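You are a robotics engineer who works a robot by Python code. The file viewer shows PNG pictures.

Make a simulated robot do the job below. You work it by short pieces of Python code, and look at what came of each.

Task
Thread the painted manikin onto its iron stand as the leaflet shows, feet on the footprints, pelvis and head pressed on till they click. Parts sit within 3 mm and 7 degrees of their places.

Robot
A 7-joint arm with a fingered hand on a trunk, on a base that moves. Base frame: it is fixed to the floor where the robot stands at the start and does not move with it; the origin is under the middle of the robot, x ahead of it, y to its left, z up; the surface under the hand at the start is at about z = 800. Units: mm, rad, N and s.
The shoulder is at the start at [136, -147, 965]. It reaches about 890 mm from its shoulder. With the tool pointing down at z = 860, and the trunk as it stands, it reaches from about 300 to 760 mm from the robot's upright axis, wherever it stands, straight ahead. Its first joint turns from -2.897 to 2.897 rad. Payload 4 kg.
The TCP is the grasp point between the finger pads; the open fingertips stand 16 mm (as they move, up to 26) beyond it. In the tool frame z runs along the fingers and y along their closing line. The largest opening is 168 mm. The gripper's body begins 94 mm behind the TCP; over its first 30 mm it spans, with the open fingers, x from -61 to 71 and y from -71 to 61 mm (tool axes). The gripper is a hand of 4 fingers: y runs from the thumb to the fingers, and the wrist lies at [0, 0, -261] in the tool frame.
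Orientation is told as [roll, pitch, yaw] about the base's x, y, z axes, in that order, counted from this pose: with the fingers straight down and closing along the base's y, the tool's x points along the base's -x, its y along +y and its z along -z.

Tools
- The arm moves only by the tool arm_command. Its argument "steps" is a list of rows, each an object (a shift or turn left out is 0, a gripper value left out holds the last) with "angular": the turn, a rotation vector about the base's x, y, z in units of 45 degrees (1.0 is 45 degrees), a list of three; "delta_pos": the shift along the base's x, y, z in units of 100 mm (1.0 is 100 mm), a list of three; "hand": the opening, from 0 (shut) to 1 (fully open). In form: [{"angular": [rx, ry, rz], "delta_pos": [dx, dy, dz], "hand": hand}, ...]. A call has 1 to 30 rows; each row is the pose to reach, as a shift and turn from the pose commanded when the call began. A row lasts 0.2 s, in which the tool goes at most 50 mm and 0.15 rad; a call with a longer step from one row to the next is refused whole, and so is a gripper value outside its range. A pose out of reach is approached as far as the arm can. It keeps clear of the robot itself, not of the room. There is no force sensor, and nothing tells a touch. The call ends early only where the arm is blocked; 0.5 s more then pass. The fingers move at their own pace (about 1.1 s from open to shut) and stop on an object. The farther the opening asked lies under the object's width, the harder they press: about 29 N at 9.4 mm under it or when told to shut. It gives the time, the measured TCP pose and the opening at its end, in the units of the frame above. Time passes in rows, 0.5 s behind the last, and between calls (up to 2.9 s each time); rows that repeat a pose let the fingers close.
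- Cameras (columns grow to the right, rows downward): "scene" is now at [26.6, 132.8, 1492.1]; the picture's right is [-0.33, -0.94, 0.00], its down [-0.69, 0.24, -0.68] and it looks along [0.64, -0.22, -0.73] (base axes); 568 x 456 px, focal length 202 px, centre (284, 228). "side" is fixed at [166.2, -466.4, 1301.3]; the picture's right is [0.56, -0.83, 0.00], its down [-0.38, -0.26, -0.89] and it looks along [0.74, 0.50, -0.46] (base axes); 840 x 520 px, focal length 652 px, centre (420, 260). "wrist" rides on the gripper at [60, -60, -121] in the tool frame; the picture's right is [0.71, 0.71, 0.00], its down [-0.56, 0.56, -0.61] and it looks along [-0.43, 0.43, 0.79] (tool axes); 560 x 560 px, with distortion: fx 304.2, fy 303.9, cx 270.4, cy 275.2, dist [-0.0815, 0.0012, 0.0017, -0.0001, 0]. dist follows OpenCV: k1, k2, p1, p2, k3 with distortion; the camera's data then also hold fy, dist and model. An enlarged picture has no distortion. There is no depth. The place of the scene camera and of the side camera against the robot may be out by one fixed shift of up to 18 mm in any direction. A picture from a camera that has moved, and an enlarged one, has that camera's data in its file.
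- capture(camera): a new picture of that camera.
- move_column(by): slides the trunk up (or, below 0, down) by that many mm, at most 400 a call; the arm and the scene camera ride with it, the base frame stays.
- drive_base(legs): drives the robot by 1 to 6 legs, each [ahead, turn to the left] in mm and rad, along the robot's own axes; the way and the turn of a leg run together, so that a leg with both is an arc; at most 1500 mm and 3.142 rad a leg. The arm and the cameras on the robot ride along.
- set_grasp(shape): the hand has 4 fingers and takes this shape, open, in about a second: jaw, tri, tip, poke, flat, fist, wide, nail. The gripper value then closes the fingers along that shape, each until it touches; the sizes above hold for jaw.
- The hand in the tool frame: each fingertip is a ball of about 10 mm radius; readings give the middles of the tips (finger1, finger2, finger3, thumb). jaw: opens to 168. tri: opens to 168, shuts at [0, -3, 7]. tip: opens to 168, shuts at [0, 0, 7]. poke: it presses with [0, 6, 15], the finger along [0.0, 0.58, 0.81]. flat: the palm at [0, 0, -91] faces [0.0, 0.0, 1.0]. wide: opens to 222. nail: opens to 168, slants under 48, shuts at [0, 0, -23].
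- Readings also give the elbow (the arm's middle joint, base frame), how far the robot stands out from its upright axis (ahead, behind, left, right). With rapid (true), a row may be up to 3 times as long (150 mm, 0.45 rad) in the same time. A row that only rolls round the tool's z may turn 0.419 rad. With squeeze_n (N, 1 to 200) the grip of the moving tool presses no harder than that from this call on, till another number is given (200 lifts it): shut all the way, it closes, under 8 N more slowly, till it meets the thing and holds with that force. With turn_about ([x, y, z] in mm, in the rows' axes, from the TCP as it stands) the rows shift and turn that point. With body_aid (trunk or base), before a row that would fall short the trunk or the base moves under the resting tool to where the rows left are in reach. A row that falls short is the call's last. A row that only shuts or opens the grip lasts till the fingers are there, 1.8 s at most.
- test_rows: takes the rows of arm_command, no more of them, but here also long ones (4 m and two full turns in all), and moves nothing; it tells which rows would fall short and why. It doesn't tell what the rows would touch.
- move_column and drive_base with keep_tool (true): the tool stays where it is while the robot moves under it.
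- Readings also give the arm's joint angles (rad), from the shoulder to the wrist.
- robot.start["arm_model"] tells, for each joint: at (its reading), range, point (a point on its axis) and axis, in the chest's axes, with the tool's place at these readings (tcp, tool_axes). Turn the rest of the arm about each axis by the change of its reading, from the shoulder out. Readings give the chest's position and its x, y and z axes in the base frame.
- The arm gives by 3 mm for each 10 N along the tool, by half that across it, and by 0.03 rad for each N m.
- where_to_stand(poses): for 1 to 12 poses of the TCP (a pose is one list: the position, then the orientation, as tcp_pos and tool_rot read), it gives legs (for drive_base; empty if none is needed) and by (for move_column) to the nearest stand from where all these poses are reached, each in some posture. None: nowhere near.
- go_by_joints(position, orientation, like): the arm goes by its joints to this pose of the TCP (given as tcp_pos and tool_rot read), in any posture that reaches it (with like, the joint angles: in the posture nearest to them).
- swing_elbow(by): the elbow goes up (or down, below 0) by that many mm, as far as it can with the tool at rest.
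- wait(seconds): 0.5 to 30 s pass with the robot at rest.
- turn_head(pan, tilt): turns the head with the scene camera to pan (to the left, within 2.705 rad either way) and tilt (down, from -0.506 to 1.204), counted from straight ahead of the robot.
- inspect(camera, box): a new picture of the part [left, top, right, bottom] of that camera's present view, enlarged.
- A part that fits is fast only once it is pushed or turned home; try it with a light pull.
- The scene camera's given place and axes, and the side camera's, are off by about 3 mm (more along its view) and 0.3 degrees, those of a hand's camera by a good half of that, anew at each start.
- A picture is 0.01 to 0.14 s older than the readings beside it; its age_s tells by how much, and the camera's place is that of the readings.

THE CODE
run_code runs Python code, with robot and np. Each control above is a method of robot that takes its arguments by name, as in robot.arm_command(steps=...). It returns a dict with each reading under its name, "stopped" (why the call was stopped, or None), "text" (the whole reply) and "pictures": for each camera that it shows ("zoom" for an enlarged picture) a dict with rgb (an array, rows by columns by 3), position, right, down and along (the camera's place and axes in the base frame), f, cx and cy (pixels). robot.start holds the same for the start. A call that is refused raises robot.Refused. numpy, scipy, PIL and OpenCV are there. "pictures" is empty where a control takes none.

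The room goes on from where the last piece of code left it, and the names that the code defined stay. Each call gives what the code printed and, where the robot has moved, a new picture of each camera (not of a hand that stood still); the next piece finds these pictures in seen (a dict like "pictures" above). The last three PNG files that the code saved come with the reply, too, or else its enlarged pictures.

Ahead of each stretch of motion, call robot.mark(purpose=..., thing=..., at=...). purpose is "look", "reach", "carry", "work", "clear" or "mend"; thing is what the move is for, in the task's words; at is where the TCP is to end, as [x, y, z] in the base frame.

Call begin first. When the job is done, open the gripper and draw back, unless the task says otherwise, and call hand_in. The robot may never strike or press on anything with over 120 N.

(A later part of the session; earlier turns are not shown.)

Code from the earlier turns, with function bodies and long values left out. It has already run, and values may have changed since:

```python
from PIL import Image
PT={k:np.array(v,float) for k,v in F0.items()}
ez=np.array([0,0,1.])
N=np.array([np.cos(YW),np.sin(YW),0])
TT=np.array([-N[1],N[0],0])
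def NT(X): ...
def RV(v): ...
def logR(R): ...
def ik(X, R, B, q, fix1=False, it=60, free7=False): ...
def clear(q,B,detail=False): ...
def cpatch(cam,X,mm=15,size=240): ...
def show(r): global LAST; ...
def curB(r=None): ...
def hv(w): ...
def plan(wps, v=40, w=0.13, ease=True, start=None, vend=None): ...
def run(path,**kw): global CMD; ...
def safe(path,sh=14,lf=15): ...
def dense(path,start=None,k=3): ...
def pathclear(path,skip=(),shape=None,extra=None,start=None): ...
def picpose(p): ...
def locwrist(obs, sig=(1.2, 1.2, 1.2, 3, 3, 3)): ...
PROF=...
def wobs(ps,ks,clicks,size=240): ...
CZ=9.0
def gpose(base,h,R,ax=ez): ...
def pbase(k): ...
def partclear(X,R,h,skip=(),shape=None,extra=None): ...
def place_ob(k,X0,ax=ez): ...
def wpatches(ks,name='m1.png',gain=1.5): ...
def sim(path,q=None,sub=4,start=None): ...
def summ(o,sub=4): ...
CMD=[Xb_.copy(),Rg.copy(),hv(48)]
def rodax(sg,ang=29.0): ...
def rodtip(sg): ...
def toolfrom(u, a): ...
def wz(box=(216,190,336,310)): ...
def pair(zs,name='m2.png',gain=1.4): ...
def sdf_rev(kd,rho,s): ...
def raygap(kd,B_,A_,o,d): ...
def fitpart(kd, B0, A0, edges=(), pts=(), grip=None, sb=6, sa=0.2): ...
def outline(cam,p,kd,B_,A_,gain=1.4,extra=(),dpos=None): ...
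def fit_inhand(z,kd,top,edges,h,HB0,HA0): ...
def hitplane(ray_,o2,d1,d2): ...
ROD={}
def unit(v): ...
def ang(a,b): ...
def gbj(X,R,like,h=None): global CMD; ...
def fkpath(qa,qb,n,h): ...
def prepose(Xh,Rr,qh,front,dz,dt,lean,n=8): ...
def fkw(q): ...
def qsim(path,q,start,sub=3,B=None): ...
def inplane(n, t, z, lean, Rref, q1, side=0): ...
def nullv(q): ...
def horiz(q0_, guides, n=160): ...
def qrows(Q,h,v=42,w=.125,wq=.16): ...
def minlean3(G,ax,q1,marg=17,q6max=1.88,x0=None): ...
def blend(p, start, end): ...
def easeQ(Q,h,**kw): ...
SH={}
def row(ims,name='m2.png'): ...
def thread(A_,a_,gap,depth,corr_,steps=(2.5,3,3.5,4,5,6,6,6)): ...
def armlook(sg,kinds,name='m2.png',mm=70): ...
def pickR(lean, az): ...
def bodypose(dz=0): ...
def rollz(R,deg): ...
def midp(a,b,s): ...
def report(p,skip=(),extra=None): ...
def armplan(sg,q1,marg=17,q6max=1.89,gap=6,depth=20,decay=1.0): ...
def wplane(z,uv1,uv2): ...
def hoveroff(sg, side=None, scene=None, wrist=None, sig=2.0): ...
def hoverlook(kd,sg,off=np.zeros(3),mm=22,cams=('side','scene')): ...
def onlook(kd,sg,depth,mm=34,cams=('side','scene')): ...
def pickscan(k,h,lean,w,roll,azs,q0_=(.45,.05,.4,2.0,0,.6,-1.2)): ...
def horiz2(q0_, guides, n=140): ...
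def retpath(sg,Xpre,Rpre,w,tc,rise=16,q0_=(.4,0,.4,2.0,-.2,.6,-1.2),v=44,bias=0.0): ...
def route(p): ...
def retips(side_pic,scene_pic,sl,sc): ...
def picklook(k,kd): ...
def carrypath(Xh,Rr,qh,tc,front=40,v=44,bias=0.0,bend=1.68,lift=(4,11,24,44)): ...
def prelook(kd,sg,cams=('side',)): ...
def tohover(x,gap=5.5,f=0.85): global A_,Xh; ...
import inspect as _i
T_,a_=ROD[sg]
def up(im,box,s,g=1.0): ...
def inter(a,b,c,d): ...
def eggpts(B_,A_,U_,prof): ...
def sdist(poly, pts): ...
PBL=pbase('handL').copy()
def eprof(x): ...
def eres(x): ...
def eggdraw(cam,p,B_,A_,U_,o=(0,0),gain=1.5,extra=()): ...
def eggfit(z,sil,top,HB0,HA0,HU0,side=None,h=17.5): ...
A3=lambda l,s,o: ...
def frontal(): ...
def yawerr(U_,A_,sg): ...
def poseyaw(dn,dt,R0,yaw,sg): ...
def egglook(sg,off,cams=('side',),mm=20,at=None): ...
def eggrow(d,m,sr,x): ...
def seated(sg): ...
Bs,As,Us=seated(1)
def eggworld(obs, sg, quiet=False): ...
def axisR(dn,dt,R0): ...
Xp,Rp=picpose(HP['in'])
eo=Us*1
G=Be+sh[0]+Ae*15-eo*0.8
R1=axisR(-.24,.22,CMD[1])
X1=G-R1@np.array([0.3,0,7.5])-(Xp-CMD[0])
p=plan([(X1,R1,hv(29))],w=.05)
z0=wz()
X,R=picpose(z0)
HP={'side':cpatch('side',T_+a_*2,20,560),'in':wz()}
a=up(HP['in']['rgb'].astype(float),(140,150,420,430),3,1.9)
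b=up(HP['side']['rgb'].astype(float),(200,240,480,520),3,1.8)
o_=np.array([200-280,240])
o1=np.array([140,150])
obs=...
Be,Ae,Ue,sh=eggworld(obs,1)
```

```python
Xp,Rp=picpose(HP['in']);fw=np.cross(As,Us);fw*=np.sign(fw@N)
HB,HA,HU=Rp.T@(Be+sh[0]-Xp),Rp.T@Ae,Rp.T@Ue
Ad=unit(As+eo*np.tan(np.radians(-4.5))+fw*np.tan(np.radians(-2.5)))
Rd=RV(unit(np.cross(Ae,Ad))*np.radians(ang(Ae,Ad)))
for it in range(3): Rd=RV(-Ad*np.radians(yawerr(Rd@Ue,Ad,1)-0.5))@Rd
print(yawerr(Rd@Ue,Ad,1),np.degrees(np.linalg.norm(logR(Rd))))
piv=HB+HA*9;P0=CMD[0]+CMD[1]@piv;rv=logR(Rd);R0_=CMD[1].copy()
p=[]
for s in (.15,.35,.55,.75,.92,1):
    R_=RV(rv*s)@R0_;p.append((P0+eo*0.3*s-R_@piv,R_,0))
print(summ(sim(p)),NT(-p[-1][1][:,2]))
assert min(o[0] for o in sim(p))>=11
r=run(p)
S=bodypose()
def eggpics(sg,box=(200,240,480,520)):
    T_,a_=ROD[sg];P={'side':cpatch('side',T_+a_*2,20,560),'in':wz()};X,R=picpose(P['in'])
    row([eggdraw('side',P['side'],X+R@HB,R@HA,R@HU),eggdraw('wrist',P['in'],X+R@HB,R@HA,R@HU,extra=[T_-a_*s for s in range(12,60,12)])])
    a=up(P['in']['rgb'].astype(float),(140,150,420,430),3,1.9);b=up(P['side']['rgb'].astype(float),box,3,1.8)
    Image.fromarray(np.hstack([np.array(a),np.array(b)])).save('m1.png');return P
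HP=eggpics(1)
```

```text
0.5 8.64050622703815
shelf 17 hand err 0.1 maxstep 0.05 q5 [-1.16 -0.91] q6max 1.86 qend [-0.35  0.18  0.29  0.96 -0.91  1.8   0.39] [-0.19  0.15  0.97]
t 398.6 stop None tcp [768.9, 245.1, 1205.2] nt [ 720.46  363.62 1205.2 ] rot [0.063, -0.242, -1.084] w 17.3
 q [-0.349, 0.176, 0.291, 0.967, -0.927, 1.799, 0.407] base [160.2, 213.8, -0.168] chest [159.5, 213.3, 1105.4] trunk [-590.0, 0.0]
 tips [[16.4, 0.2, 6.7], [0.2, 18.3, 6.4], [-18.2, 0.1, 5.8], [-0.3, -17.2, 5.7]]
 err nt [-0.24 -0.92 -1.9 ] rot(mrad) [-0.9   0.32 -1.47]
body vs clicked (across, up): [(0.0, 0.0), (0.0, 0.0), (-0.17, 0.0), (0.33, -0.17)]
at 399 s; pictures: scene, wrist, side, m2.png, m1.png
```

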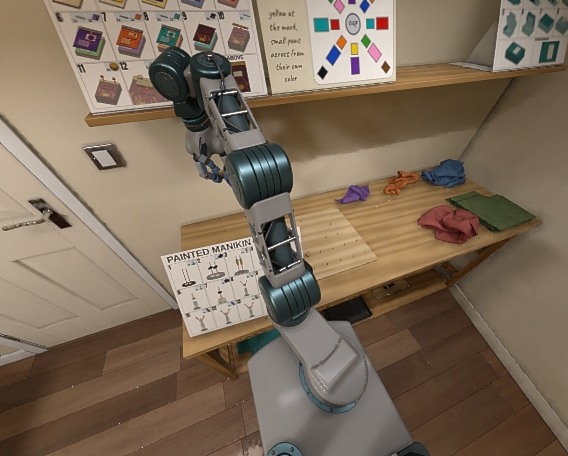

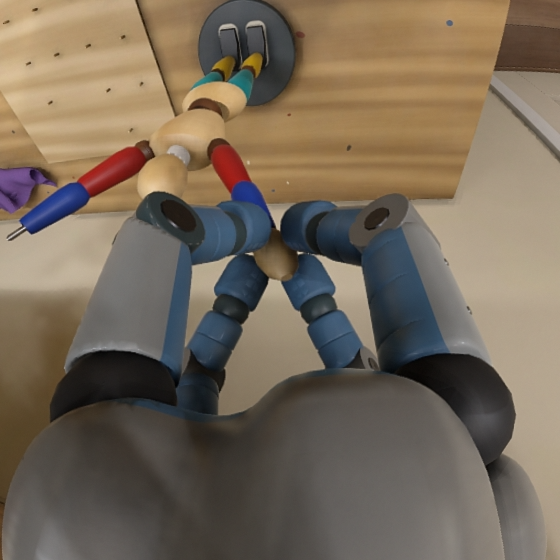

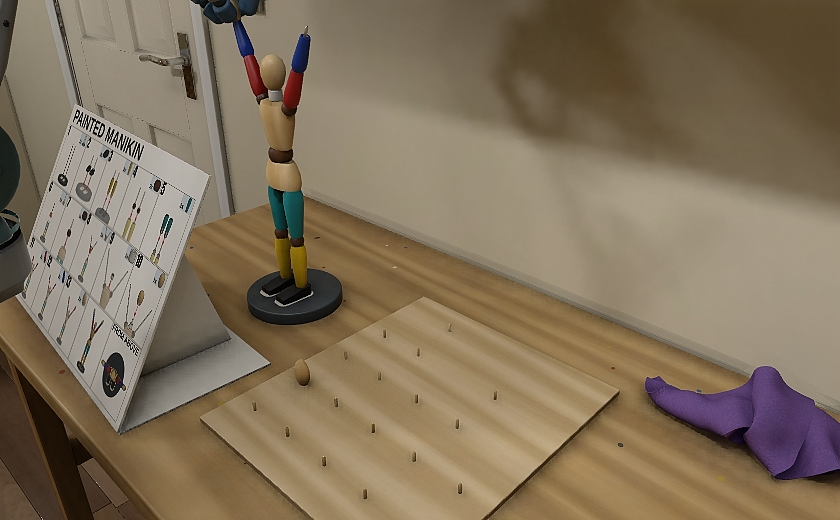

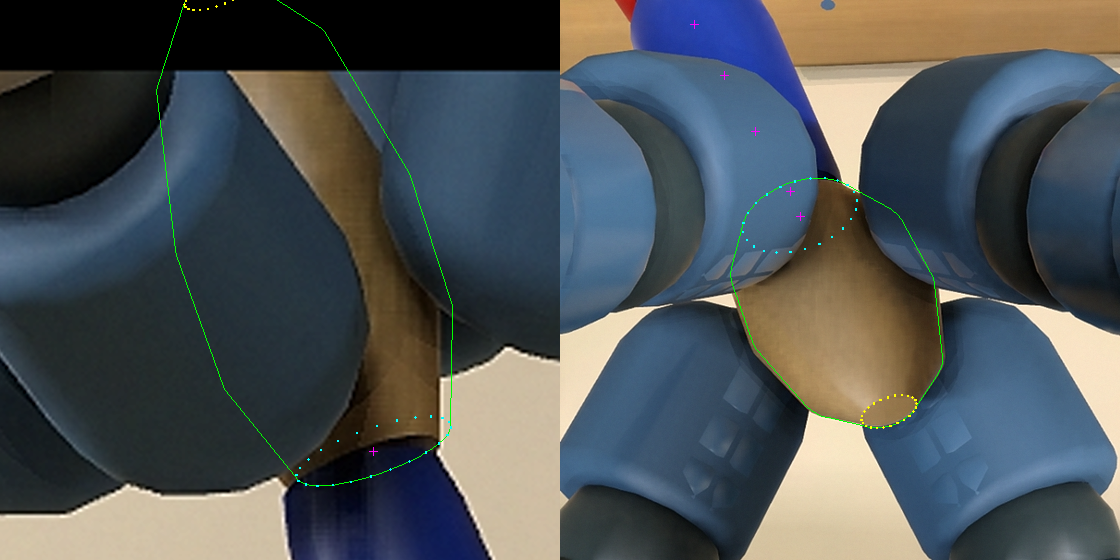

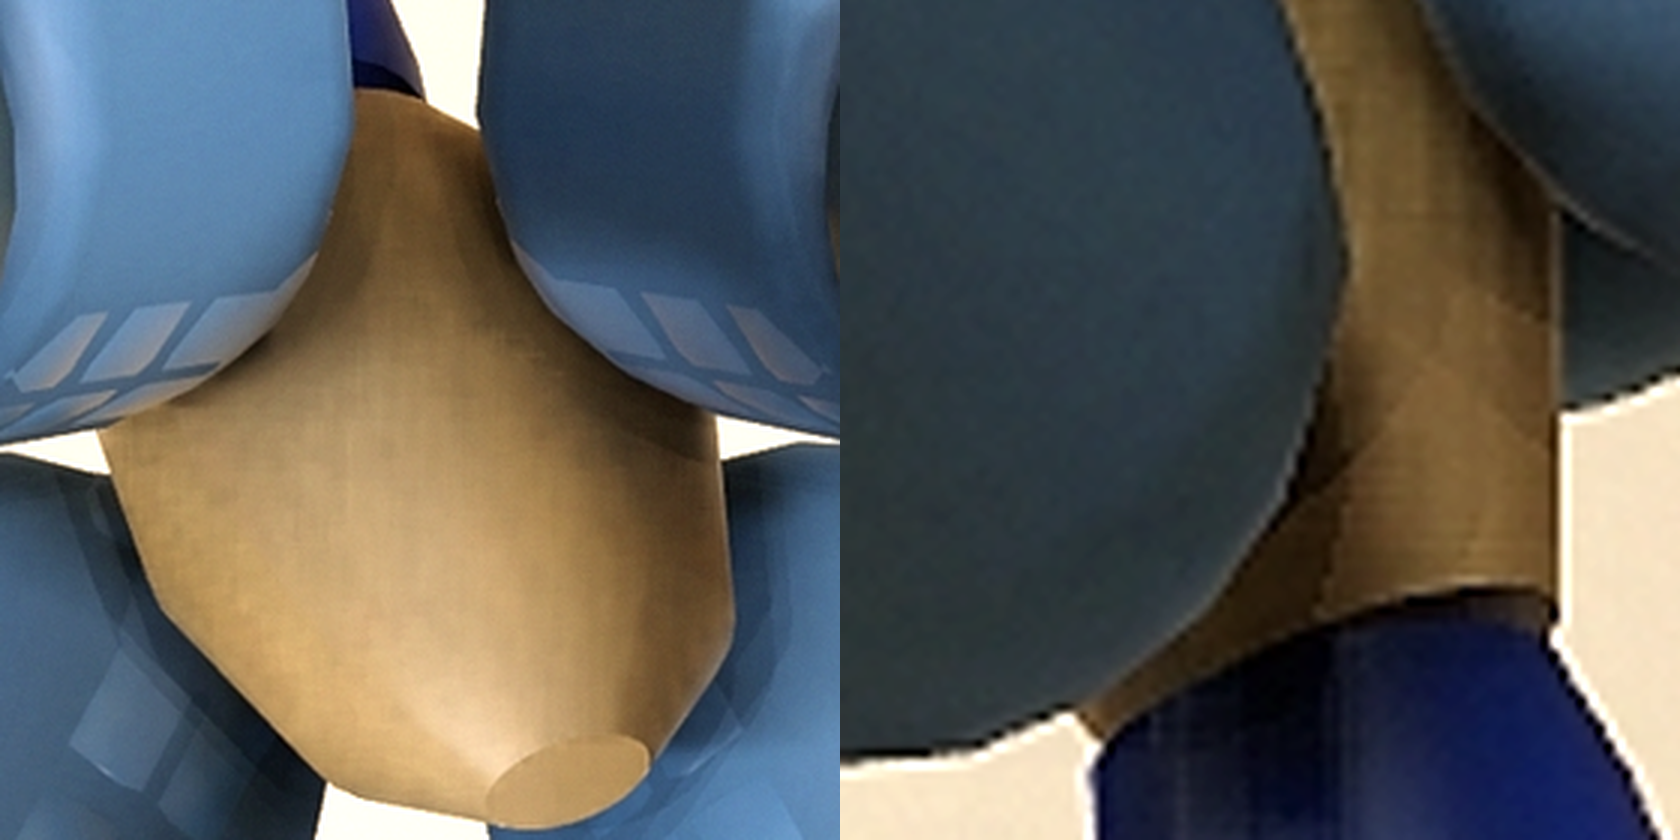

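```python
robot.mark(purpose='clear',thing='wooden hand',at=[float(x_) for x_ in CMD[0]])
r=run([(CMD[0],CMD[1],hv(33))],squeeze_n=8)
S=bodypose();HP=eggpics(1)
```

```text
t 399.6 stop None tcp [768.9, 245.2, 1205.2] nt [ 720.44  363.72 1205.2 ] rot [0.063, -0.244, -1.084] w 32.5
 q [-0.351, 0.176, 0.293, 0.967, -0.929, 1.799, 0.408] base [160.2, 213.8, -0.168] chest [159.4, 213.2, 1105.4] trunk [-590.0, 0.0]
 tips [[25.8, 0.0, 7.1], [0.2, 25.9, 7.2], [-26.1, -0.1, 6.6], [0.8, -25.1, 6.1]]
 err nt [-0.25 -0.82 -1.9 ] rot(mrad) [-2.5  -0.89 -1.47]
body vs clicked (across, up): [(0.0, 0.0), (0.0, 0.0), (-0.17, 0.0), (0.33, -0.17)]
at 400 s; pictures: scene, wrist, side, m2.png, m1.png
```

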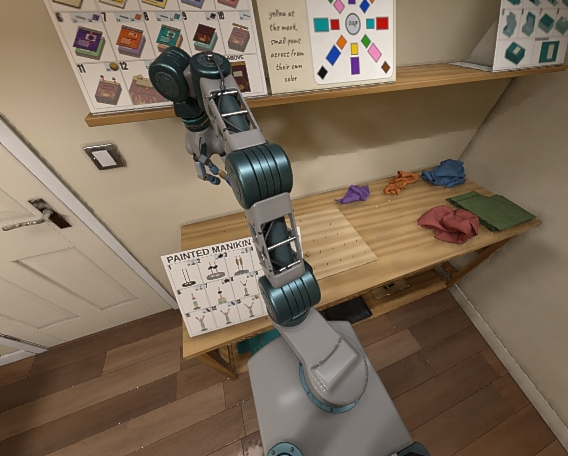

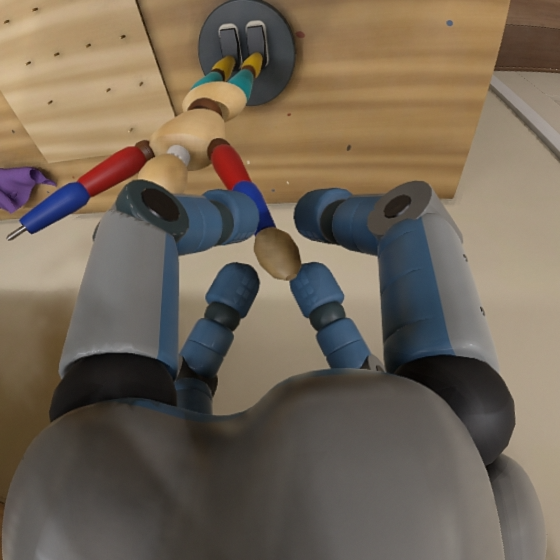

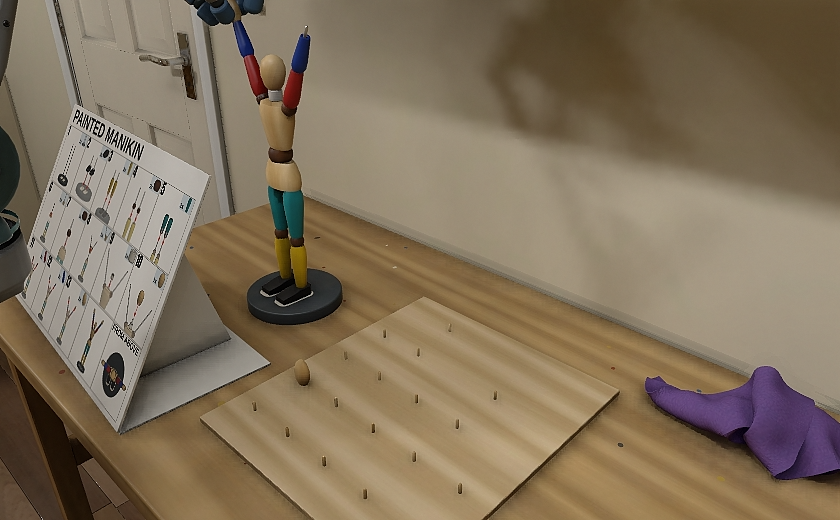

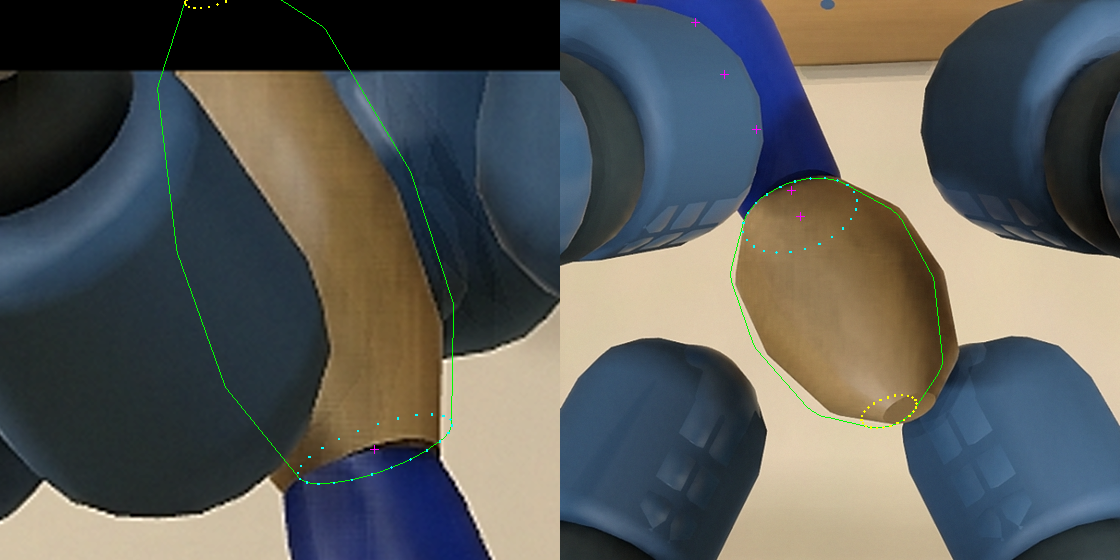

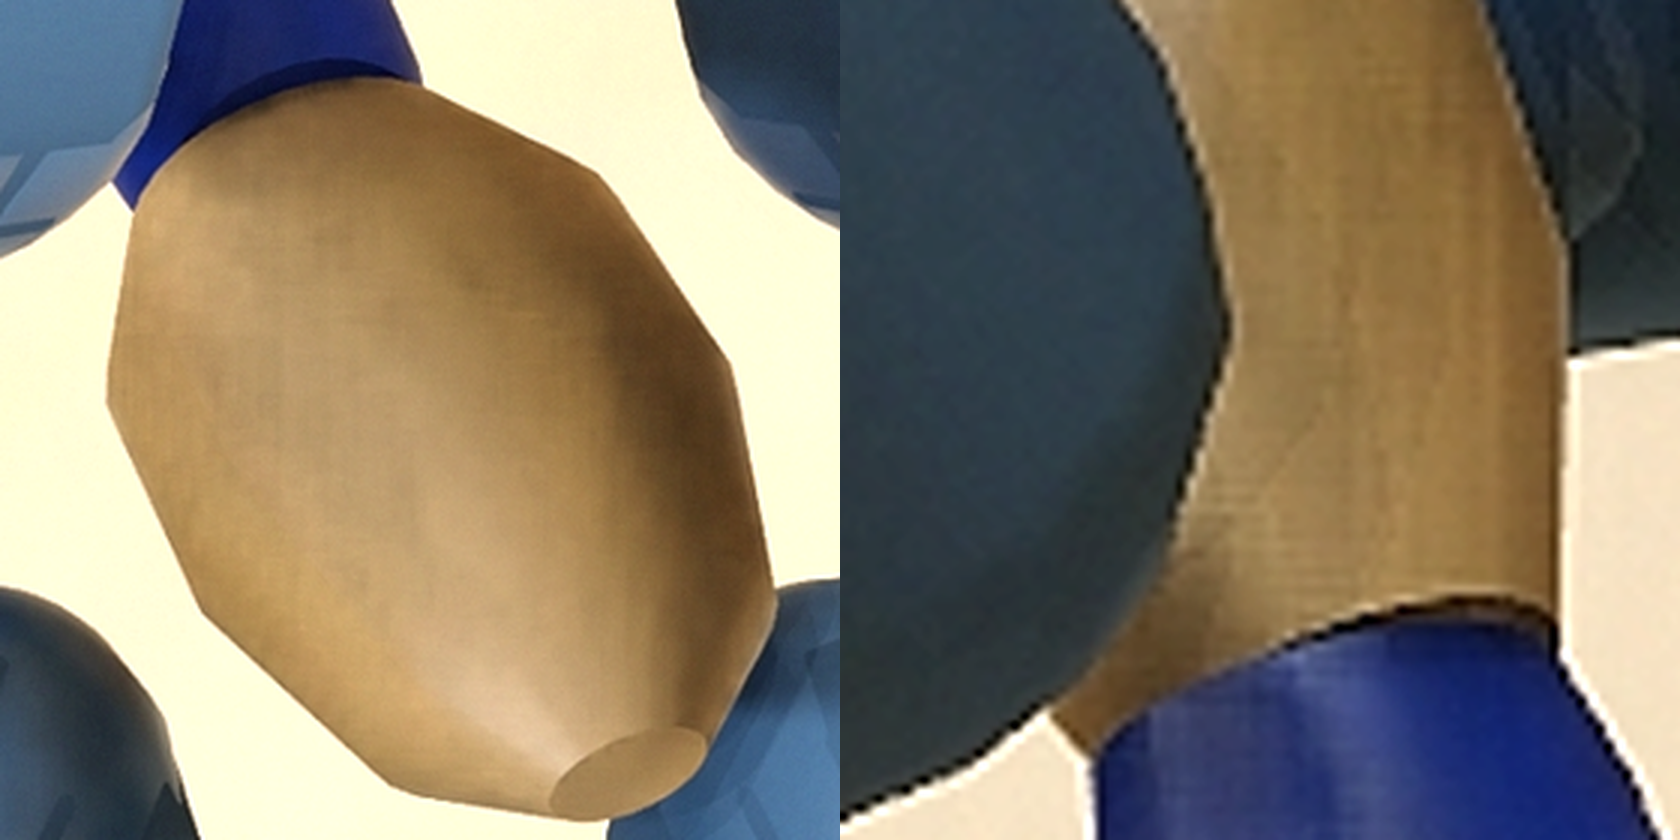

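```python
obs=[dict(cam='wrist',p=HP['in'],sil=A3([(135,210),(175,150),(260,100),(345,77),(420,85),(510,128),(598,173),(665,268),(730,362),(755,490),(777,605),(745,675),(705,755),(670,798),(595,822),(490,806),(392,786),(300,700),(203,612),(155,505),(107,400),(115,320)],3,o1),top=A3([(548,800),(570,768),(620,738),(675,726),(705,737),(700,770),(660,803),(600,821),(562,816)],3,o1)),
     dict(cam='side',p=HP['side'],sil=A3([(1045,712),(1088,752),(1478,3),(1525,135),(1568,250),(1566,400),(1561,600)],3,o_),base=A3([(1150,705),(1270,655),(1380,608),(1470,592),(1535,603),(1558,630)],3,o_),s=2)]
Be,Ae,Ue,sh=eggworld(obs,1)
zs=robot.inspect(camera='side',box=[200,0,360,130])['pictures']['zoom'];Image.fromarray(np.clip(zs['rgb']*1.4,0,255).astype(np.uint8)).save('m3.png')
```

```text
cost 256.3 n 56 tilt 2.1 (outward -0.6, backward -2.0) yaw 7.8 base off (out,back,up) [-0.1  1.6  0.4] sd [0.2 0.8 1.2] shifts [array([0.4, 0.2, 0.2]), array([ 0. , -0.2, -0.2])]
at 400 s; pictures: m2.png, m3.png
```

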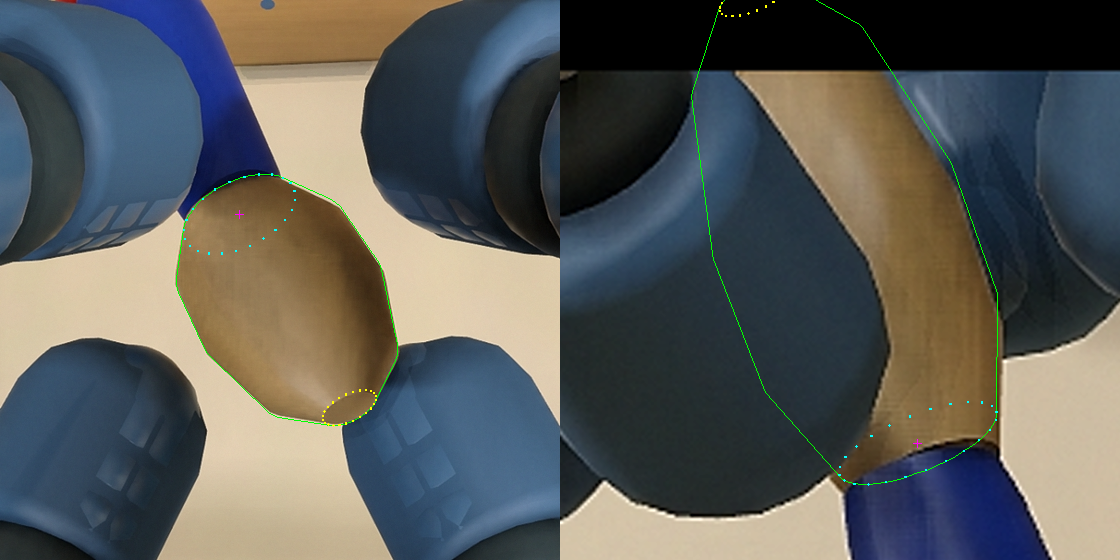

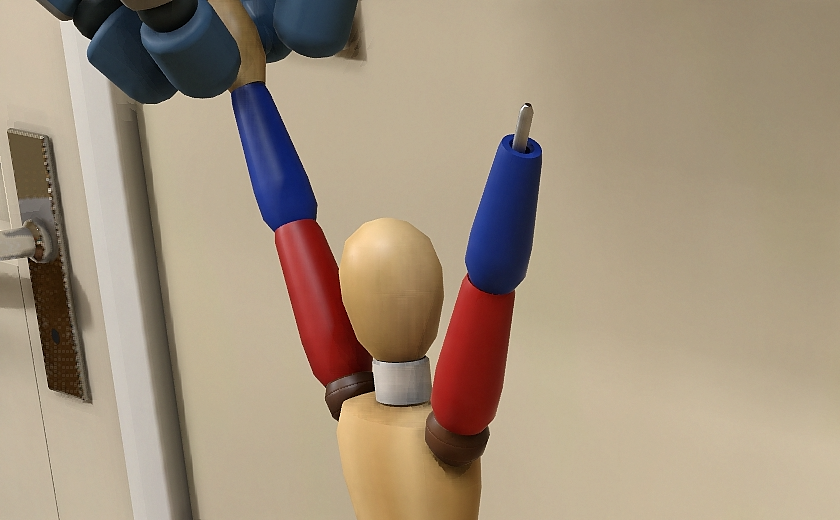

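```python
def seated(sg):
    T_,a_=ROD[sg];f=frontal();return T_-a_*13.6,a_,unit(f-a_*(f@a_))
print(np.linalg.norm(ROD[1][0]-SH[1]))
Be,Ae,Ue,sh=eggworld(obs,1)
_=eggworld(obs[:1],1)
Be,Ae,Ue,sh=eggworld(obs,1)
```

```text
108.34693459273323
cost 22.8 n 56 tilt 1.7 (outward -0.7, backward -1.5) yaw -0.0 base off (out,back,up) [0.4 1.7 2.3] sd [0.2 0.7 1. ] shifts [array([0.3, 0.5, 1.5]), array([ 0.2, -0.1, -1. ])]
cost 9.7 n 40 tilt 1.9 (outward -0.6, backward -1.8) yaw 1.2 base off (out,back,up) [-0.   1.5  3.2] sd [0.2 1.  1.4] shifts [array([0.4, 0.4, 0.7])]
cost 22.8 n 56 tilt 1.7 (outward -0.7, backward -1.5) yaw -0.0 base off (out,back,up) [0.4 1.7 2.3] sd [0.2 0.7 1. ] shifts [array([0.3, 0.5, 1.5]), array([ 0.2, -0.1, -1. ])]
at 400 s; pictures: m2.png
```

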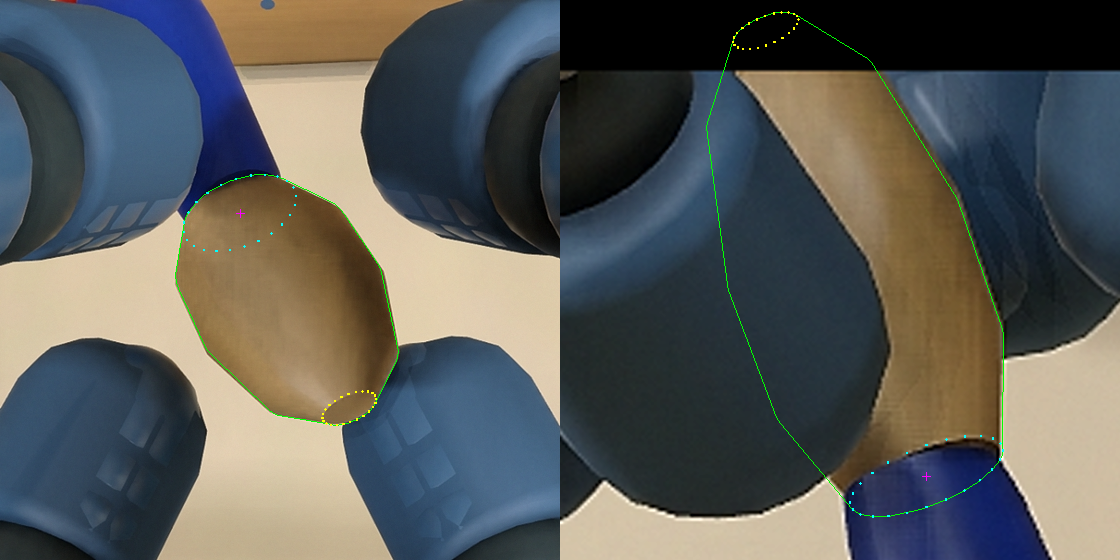

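```python
print(np.array(robot.start['arm_model']['range']).round(2));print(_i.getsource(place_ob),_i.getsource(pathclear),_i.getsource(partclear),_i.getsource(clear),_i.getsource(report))
BeL,AeL=Be+sh[1],Ae
def leanR(dn,dt,phi):
    # hand axis leaned by (dn,dt), camera at azimuth phi before leaning
    c=N*np.cos(np.radians(phi))+TT*np.sin(np.radians(phi));z=-ez;s=np.cross(z,c);x_=(c+s)/np.sqrt(2);R0=np.c_[x_,np.cross(z,x_),z];return axisR(dn,dt,R0)
for phi in (225,180):
  for dn,dt in ((-.13,.08),(-.13,.02),(-.08,.05),(-.08,0)):
    R_=leanR(dn,dt,phi);X_=gpose(pbase('handL'),16,R_);c=min(partclear(X_+ez*dz,R_,hv(31),('handL',)) for dz in range(0,90,10));q,e=ik(X_,R_,curB(),np.array([.5,.0,.35,2.4,0,.3,-2 if phi>200 else -1.3]))
    q2,e2=ik(X_+ez*50,R_,curB(),q)
    print(phi,dn,dt,c,clear(q,curB())[2:],clear(q2,curB())[2:],q.round(2),round(e,1),q2.round(2),round(e2,1))
```

```text
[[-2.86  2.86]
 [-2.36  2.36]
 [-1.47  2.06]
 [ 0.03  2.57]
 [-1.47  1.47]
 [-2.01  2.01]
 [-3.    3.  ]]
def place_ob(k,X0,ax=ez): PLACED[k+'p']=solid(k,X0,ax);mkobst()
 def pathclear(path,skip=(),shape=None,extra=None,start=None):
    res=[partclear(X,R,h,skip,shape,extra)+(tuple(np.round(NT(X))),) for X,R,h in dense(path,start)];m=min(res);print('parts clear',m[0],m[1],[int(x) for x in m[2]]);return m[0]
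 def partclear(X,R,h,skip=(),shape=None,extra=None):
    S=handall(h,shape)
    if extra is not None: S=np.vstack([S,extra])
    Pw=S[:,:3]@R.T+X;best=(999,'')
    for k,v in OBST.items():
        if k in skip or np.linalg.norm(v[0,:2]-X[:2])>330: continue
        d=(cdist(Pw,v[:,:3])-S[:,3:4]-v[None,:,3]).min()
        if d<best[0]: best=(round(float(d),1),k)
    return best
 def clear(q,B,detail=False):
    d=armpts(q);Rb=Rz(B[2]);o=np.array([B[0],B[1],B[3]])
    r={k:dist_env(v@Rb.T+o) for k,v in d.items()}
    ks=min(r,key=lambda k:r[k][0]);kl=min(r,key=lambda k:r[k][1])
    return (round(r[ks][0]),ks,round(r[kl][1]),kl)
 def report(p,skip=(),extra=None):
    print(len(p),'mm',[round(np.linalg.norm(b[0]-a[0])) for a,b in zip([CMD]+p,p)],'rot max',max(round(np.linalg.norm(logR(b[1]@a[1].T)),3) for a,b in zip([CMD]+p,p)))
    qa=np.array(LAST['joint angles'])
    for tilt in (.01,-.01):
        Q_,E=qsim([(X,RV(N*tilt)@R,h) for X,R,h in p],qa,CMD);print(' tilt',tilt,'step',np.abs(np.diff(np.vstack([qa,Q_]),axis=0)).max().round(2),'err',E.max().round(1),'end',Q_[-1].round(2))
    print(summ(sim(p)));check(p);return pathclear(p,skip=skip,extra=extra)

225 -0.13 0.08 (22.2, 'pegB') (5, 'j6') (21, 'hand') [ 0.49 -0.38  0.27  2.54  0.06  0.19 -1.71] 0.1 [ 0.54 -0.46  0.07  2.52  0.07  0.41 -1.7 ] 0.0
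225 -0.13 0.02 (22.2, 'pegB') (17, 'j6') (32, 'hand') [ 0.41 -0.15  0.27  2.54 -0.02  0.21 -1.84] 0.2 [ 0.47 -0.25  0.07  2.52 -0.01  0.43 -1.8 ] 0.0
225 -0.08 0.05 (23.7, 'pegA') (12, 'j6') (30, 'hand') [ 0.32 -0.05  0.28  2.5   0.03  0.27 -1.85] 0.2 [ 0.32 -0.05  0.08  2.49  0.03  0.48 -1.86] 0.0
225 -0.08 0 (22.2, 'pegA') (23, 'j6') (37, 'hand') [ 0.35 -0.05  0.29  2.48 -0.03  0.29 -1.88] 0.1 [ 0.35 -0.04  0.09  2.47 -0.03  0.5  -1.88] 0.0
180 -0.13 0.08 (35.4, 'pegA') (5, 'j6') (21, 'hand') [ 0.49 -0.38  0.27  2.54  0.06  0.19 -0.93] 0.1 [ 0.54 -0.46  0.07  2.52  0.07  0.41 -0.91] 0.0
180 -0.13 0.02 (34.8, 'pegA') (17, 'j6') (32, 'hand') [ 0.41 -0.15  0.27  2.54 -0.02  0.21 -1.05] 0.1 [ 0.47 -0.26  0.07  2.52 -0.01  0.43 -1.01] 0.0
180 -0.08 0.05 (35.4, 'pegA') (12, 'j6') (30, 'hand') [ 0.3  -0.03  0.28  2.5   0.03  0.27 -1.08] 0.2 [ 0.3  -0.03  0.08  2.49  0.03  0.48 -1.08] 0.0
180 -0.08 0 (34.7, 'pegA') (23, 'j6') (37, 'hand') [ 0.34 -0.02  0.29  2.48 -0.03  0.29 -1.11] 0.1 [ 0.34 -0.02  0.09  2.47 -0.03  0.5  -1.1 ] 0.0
at 400 s; pictures: none, as the robot has not moved
```

```python
PROF['hand']=([0,7.5,17,27.6,32.7],[7,10.5,10.6,7.7,3])
dT=N*1.8
place_ob('handR',BeL,AeL)
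def retpath2(p1,Xpre,Rpre,w,tc,q0_,v=44,bias=0.0,bend=1.68):
    c=tuple(CMD);h=hv(w)
    qs=qsim(p1,np.array(LAST['joint angles']),c)[0][-1];qe,e=ik(Xpre,Rpre,curB(),np.array(q0_));q7c=qs[6]+qs[4]*0.85;ts=NT(p1[-1][0])[1];te=NT(Xpre)[1]
    f=lambda s:ts+(tc-ts)*s;g=lambda s:tc+(te-tc)*s;g7=lambda s:q7c+(qe[6]-q7c)*s
    G=[[f(.4),-0.06,1.36,qs[4]*.55,1.75,g7(.08)-qs[4]*.47],[f(.85),-0.12,1.44,0.04*np.sign(qs[4]),1.66,g7(.25)],[tc,-0.12,1.53,0,1.54,g7(.38)],[g(.3),-0.13,bend+.1,0,1.27,g7(.58)],
       [g(.72),(qe[2]-.13)/2-.09,(qe[3]+bend+.1)/2+.08,qe[4]*.35,(qe[5]+1.27)/2,g7(.83)],np.r_[te,qe[2:]]]
    Q=horiz2(qs,G);p2=qrows(Q,h,v=v,w=.13,wq=.24);n=len(p2);a=fkw(qs);d0=p1[-1][0]-a[0];r0=logR(p1[-1][1]@a[1].T);d1=Xpre-p2[-1][0];r1=logR(Rpre@p2[-1][1].T);h0=p1[-1][2]
    p2=[(X+d0*max(0,1-(i+1)/n*3)+d1*max(0,((i+1)/n-.6)/.4),RV(r0*max(0,1-(i+1)/n*3)+r1*max(0,((i+1)/n-.6)/.4)+N*bias*np.sin(np.pi*(i+1)/n).clip(0)**.5)@R,h0+(h-h0)*np.clip(((i+1)/n-.25)/.4,0,1)) for i,(X,R,_) in enumerate(p2)]
    return p1+p2[:-1]+[midp(p2[-2],p2[-1],.7),p2[-1]]
def slipoff(sg,w=64):
    T_,a_=ROD[sg];c=tuple(CMD);w_=-NT(c[1][:,2]);Rf=lambda d:axisR(w_[0]-d,w_[1],c[1])
    return [(c[0]+a_*4,c[1],hv(w-14)),(c[0]+a_*11-N*1,Rf(.01),hv(w)),(c[0]+a_*18-N*8,Rf(.025),hv(w)),(c[0]+a_*23-N*24,Rf(.035),hv(w)),(c[0]+a_*26-N*48,Rf(.04),hv(w))]
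p1=slipoff(1);print(summ(sim(p1)));[print(partclear(*p_)) for p_ in dense(p1)[::2]]
k='handL';hA=15.5;Rg=leanR(-.085,0,225);Xg=gpose(pbase(k),hA,Rg);Xpre=Xg+ez*50
for tc in (90,40):
    p=retpath2(p1,Xpre,Rg,34,tc,(.35,-.04,.09,2.47,-.03,.5,-1.88),bias=.002);report(p);route(p);pathclear(p[5:],start=p[4])
```

```text
shelf 12 hand err 0.1 maxstep 0.10 q5 [-0.97 -0.85] q6max 1.83 qend [-0.39  0.17  0.12  1.11 -0.97  1.81  0.49]
(6.6, 'handRp')
(12.2, 'handRp')
(16.8, 'handRp')
(18.6, 'handRp')
(17.8, 'handRp')
(15.9, 'handRp')
(17.0, 'handRp')
(23.0, 'handRp')
23 mm [4, 7, 10, 17, 24, 42, 41, 41, 41, 39, 41, 41, 16, 23, 28, 32, 39, 41, 40, 41, 41, 29, 12] rot max 0.123
 tilt 0.01 step 0.23 err 0.2 end [ 0.81 -0.76  0.18  2.35 -0.02  0.52 -1.62]
 tilt -0.01 step 0.23 err 0.2 end [ 0.31  0.02  0.09  2.48 -0.02  0.49 -1.9 ]
shelf 12 hand err 0.2 maxstep 0.23 q5 [-0.97 0.02] q6max 1.83 qend [ 0.54 -0.36  0.11  2.45 -0.02  0.49 -1.76]
rows 23 min shelf (12, 'hand') min leaflet (31, 'hand') max ik err 0.2 q end [ 0.55 -0.37  0.11  2.45 -0.02  0.49 -1.75]
parts clear 6.6 handRp [721, 365, 1208]
[[721, 366, 1211], [714, 373, 1223], [674, 377, 1230], [657, 296, 1222], [656, 214, 1222], [653, 135, 1219], [656, 89, 1190], [674, 92, 1143], [668, 95, 1072], [642, 97, 995], [613, 99, 918], [594, 100, 882]]
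parts clear 8.1 handRp [667, 350, 1227]
24 mm [4, 7, 10, 17, 24, 43, 43, 43, 43, 43, 43, 43, 39, 11, 27, 28, 31, 37, 41, 39, 41, 43, 30, 13] rot max 0.125
 tilt 0.01 step 0.22 err 0.2 end [ 0.8  -0.75  0.18  2.36 -0.02  0.52 -1.63]
 tilt -0.01 step 0.21 err 0.2 end [ 0.31  0.01  0.09  2.48 -0.02  0.49 -1.9 ]
shelf 12 hand err 0.2 maxstep 0.21 q5 [-0.97 0.02] q6max 1.83 qend [ 0.54 -0.36  0.11  2.45 -0.02  0.49 -1.76]
rows 24 min shelf (12, 'hand') min leaflet (35, 'hand') max ik err 0.2 q end [ 0.54 -0.36  0.11  2.45 -0.02  0.49 -1.76]
parts clear 6.6 handRp [721, 365, 1208]
[[721, 366, 1211], [714, 373, 1223], [674, 377, 1230], [659, 292, 1223], [655, 205, 1221], [647, 119, 1223], [637, 42, 1199], [654, 47, 1166], [666, 62, 1111], [650, 76, 1036], [628, 90, 960], [599, 98, 893]]
parts clear 6.8 handRp [669, 349, 1228]
at 400 s; pictures: none, as the robot has not moved
```

```python
def slipoff(sg,w=60):
    T_,a_=ROD[sg];c=tuple(CMD);w_=-NT(c[1][:,2]);Rf=lambda d:axisR(w_[0]-d,w_[1],c[1]);s_=TT*sg
    return [(c[0]+a_*4,Rf(.004),hv(w-12)),(c[0]+a_*11-N*2,Rf(.022),hv(w)),(c[0]+a_*18-N*11,Rf(.035),hv(w)),(c[0]+a_*23-N*32,Rf(.035),hv(w)),(c[0]+a_*26-N*60-s_*10,Rf(.025),hv(w-12))]
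p1=slipoff(1)
p=retpath2(p1,Xpre,Rg,34,80,(.35,-.04,.09,2.47,-.03,.5,-1.88),bias=-.002)
p=p[:5]+[(X,R,hv(34)) for X,R,h in p[5:]]
report(p);route(p);pathclear(p[5:],start=p[4]);print([partclear(*p_)[0] for p_ in dense(p[:7])[::2]])
```

```text
23 mm [4, 7, 11, 21, 29, 42, 42, 42, 41, 39, 41, 41, 13, 24, 28, 32, 39, 41, 40, 41, 41, 29, 12] rot max 0.123
 tilt 0.01 step 0.23 err 0.2 end [ 0.71 -0.6   0.15  2.4  -0.02  0.51 -1.67]
 tilt -0.01 step 0.25 err 0.2 end [ 0.22  0.17  0.09  2.48 -0.03  0.49 -1.96]
shelf 14 hand err 0.2 maxstep 0.23 q5 [-0.96 0.00] q6max 1.82 qend [ 0.45 -0.21  0.1   2.47 -0.02  0.49 -1.81]
rows 23 min shelf (14, 'hand') min leaflet (31, 'hand') max ik err 0.2 q end [ 0.44 -0.19  0.1   2.47 -0.03  0.49 -1.82]
parts clear 6.3 handRp [721, 365, 1208]
[[721, 366, 1211], [711, 373, 1223], [662, 367, 1230], [656, 284, 1222], [656, 202, 1222], [650, 122, 1218], [653, 80, 1191], [672, 85, 1143], [667, 90, 1073], [642, 95, 995], [613, 98, 918], [594, 100, 882]]
parts clear 20.7 handRp [661, 353, 1228]
[6.3, 11.2, 15.1, 16.1, 15.1, 14.0, 15.2, 23.8, 23.5, 35.9, 54.2]
at 400 s; pictures: none, as the robot has not moved
```

```python
robot.mark(purpose='reach',thing='wooden hand',at=[float(x_) for x_ in Xg])
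r=run(p)
ps,ks=wpatches(['handL']+[x_ for x_ in PT if x_.startswith('peg')]);print(ks)
ZS2=robot.inspect(camera='scene',box=[210,150,300,240])['pictures']['zoom'];Image.fromarray(ZS2['rgb']).save('m2.png')
z0=wz((186,140,346,300));eggdraw('wrist',z0,PBL,ez,TT).save('m3.png');print(clear(np.array(LAST['joint angles']),curB()))
```

```text
t 404.6 stop None tcp [602.0, 1.9, 881.3] nt [594.12  97.09 881.3 ] rot [0.001, -0.086, -0.157] w 34.1
 q [0.424, -0.154, 0.098, 2.477, -0.028, 0.483, -1.843] base [160.2, 213.8, -0.168] chest [159.4, 213.1, 1105.4] trunk [-590.0, 0.0]
 tips [[27.3, -0.9, 6.6], [0.1, 25.6, 7.2], [-26.2, 0.5, 6.3], [-0.3, -27.4, 6.7]]
 err nt [ 0.42 -2.78 -0.47] rot(mrad) [ 1.   -0.9   1.91]
['handL', 'pegA', 'pegE', 'pegL']
(224, 'j5', 38, 'hand')
at 405 s; pictures: scene, wrist, side, m1.png, m2.png, m3.png
```

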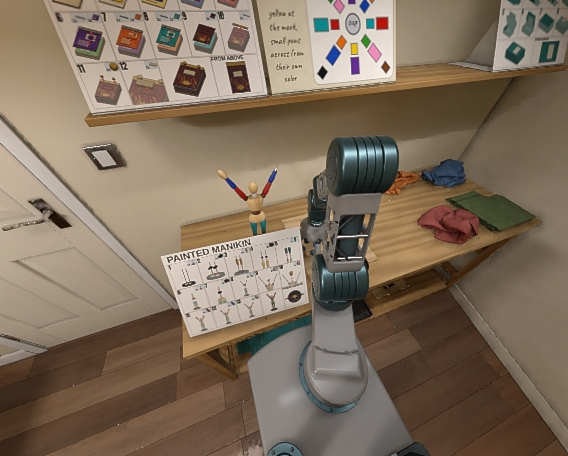

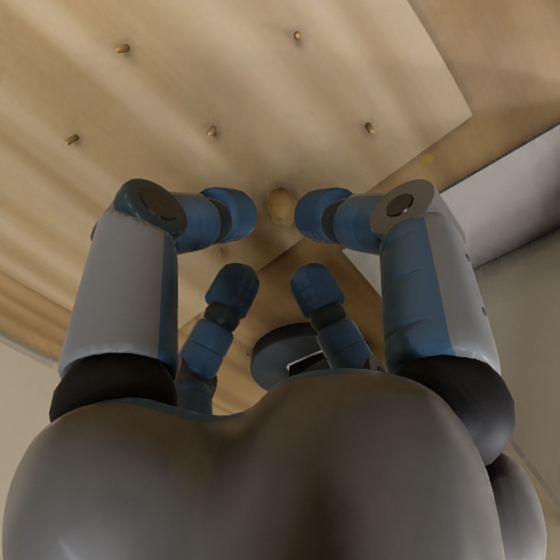

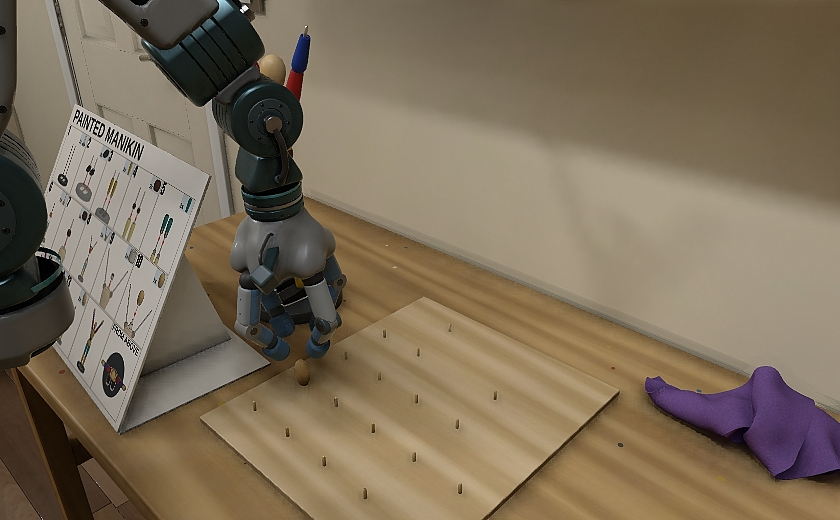

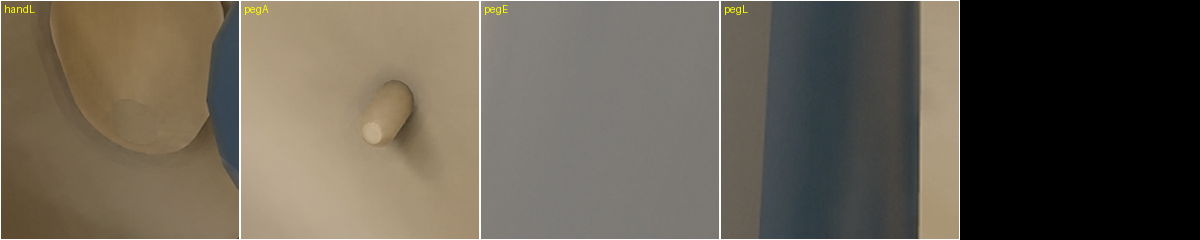

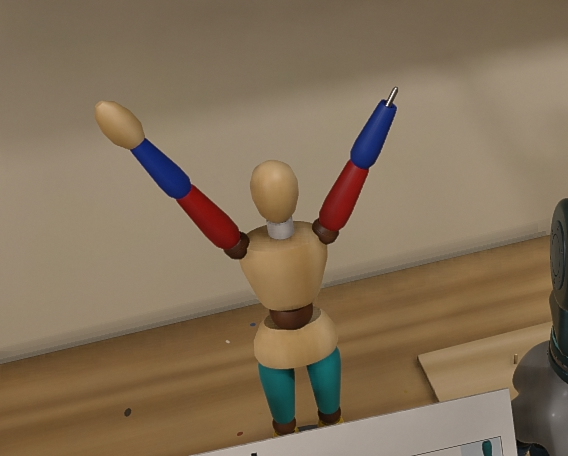

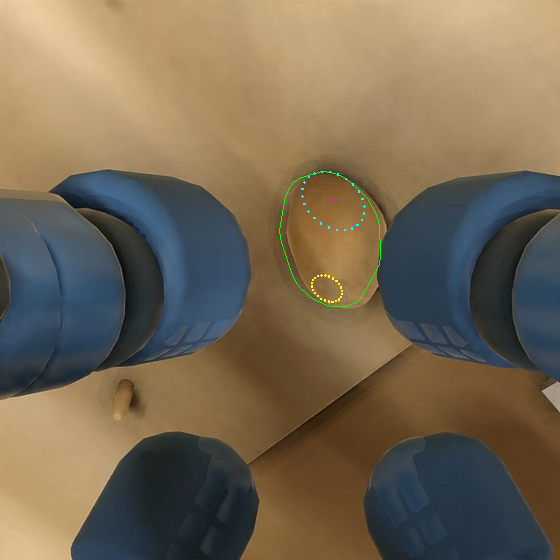

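```python
T0=ROD[-1][0].copy()
retips(zs,ZS2,{-1:(526,104.5)},{-1:(396,88.5)})
dTn=(ROD[-1][0]-T0);ROD[1]=(ROD[1][0]-N*(dTn@N),unit(ROD[1][0]-N*(dTn@N)-(SH[1]-N*(dTn@N)*.36)));SH[1]=SH[1]-N*(dTn@N)*.36
Xt,Rt,x,e=locwrist(wobs(ps,ks,{'handL':(133,120),'pegA':(372,133)}))
d=Xt-CMD[0];print(x.round(2),e.round(2),'true-CMD',NT(d))
assert np.linalg.norm(d)<6
Xg1=Xg-d*.75
p=plan([(Xg1+ez*26,Rg,hv(35)),(Xg1,Rg,hv(32))],v=24)
safe(p);assert pathclear(p,skip=(k,))>3;pathclear(p)
r=run(p)
z0=wz();X,R=picpose(z0);print('grip centre',NT(X+R[:,2]*CZ-PBL).round(1));row([eggdraw('wrist',z0,PBL,ez,TT,extra=[X+R[:,2]*CZ]),eggdraw('side',cpatch('side',PBL+ez*18,36,560),PBL,ez,TT,extra=[X+R[:,2]*CZ])])
```

```text
-1 [ 708.4  190.5 1196.1] [0.3 0.3] moved [-1.9  0.3  0.2]
[-0.13 -1.5   1.09  0.51  0.95 -2.95] [1.52 1.55] true-CMD [-0.73 -3.7   0.63]
rows 4 shelf 225 leaflet 20 ikerr 0.2 q [ 0.41 -0.15  0.29  2.48 -0.02  0.28 -1.83]
parts clear 23.5 pegA [594, 103, 831]
parts clear 1.5 handL [594, 103, 831]
t 405.8 stop None tcp [605.2, 4.9, 830.9] nt [596.81 100.56 830.9 ] rot [0.001, -0.086, -0.157] w 32.6
 q [0.415, -0.155, 0.298, 2.478, -0.024, 0.279, -1.836] base [160.2, 213.8, -0.168] chest [159.5, 213.1, 1105.4] trunk [-590.0, 0.0]
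 tips [[26.0, -0.2, 7.0], [0.6, 26.3, 7.1], [-25.2, -0.1, 6.3], [0.2, -26.6, 7.2]]
 err nt [ 2.56 -2.08 -0.4 ] rot(mrad) [ 1.   -0.9   1.91]
grip centre [ 3.2 -0.9 14.9]
at 406 s; pictures: scene, wrist, side, m2.png
```

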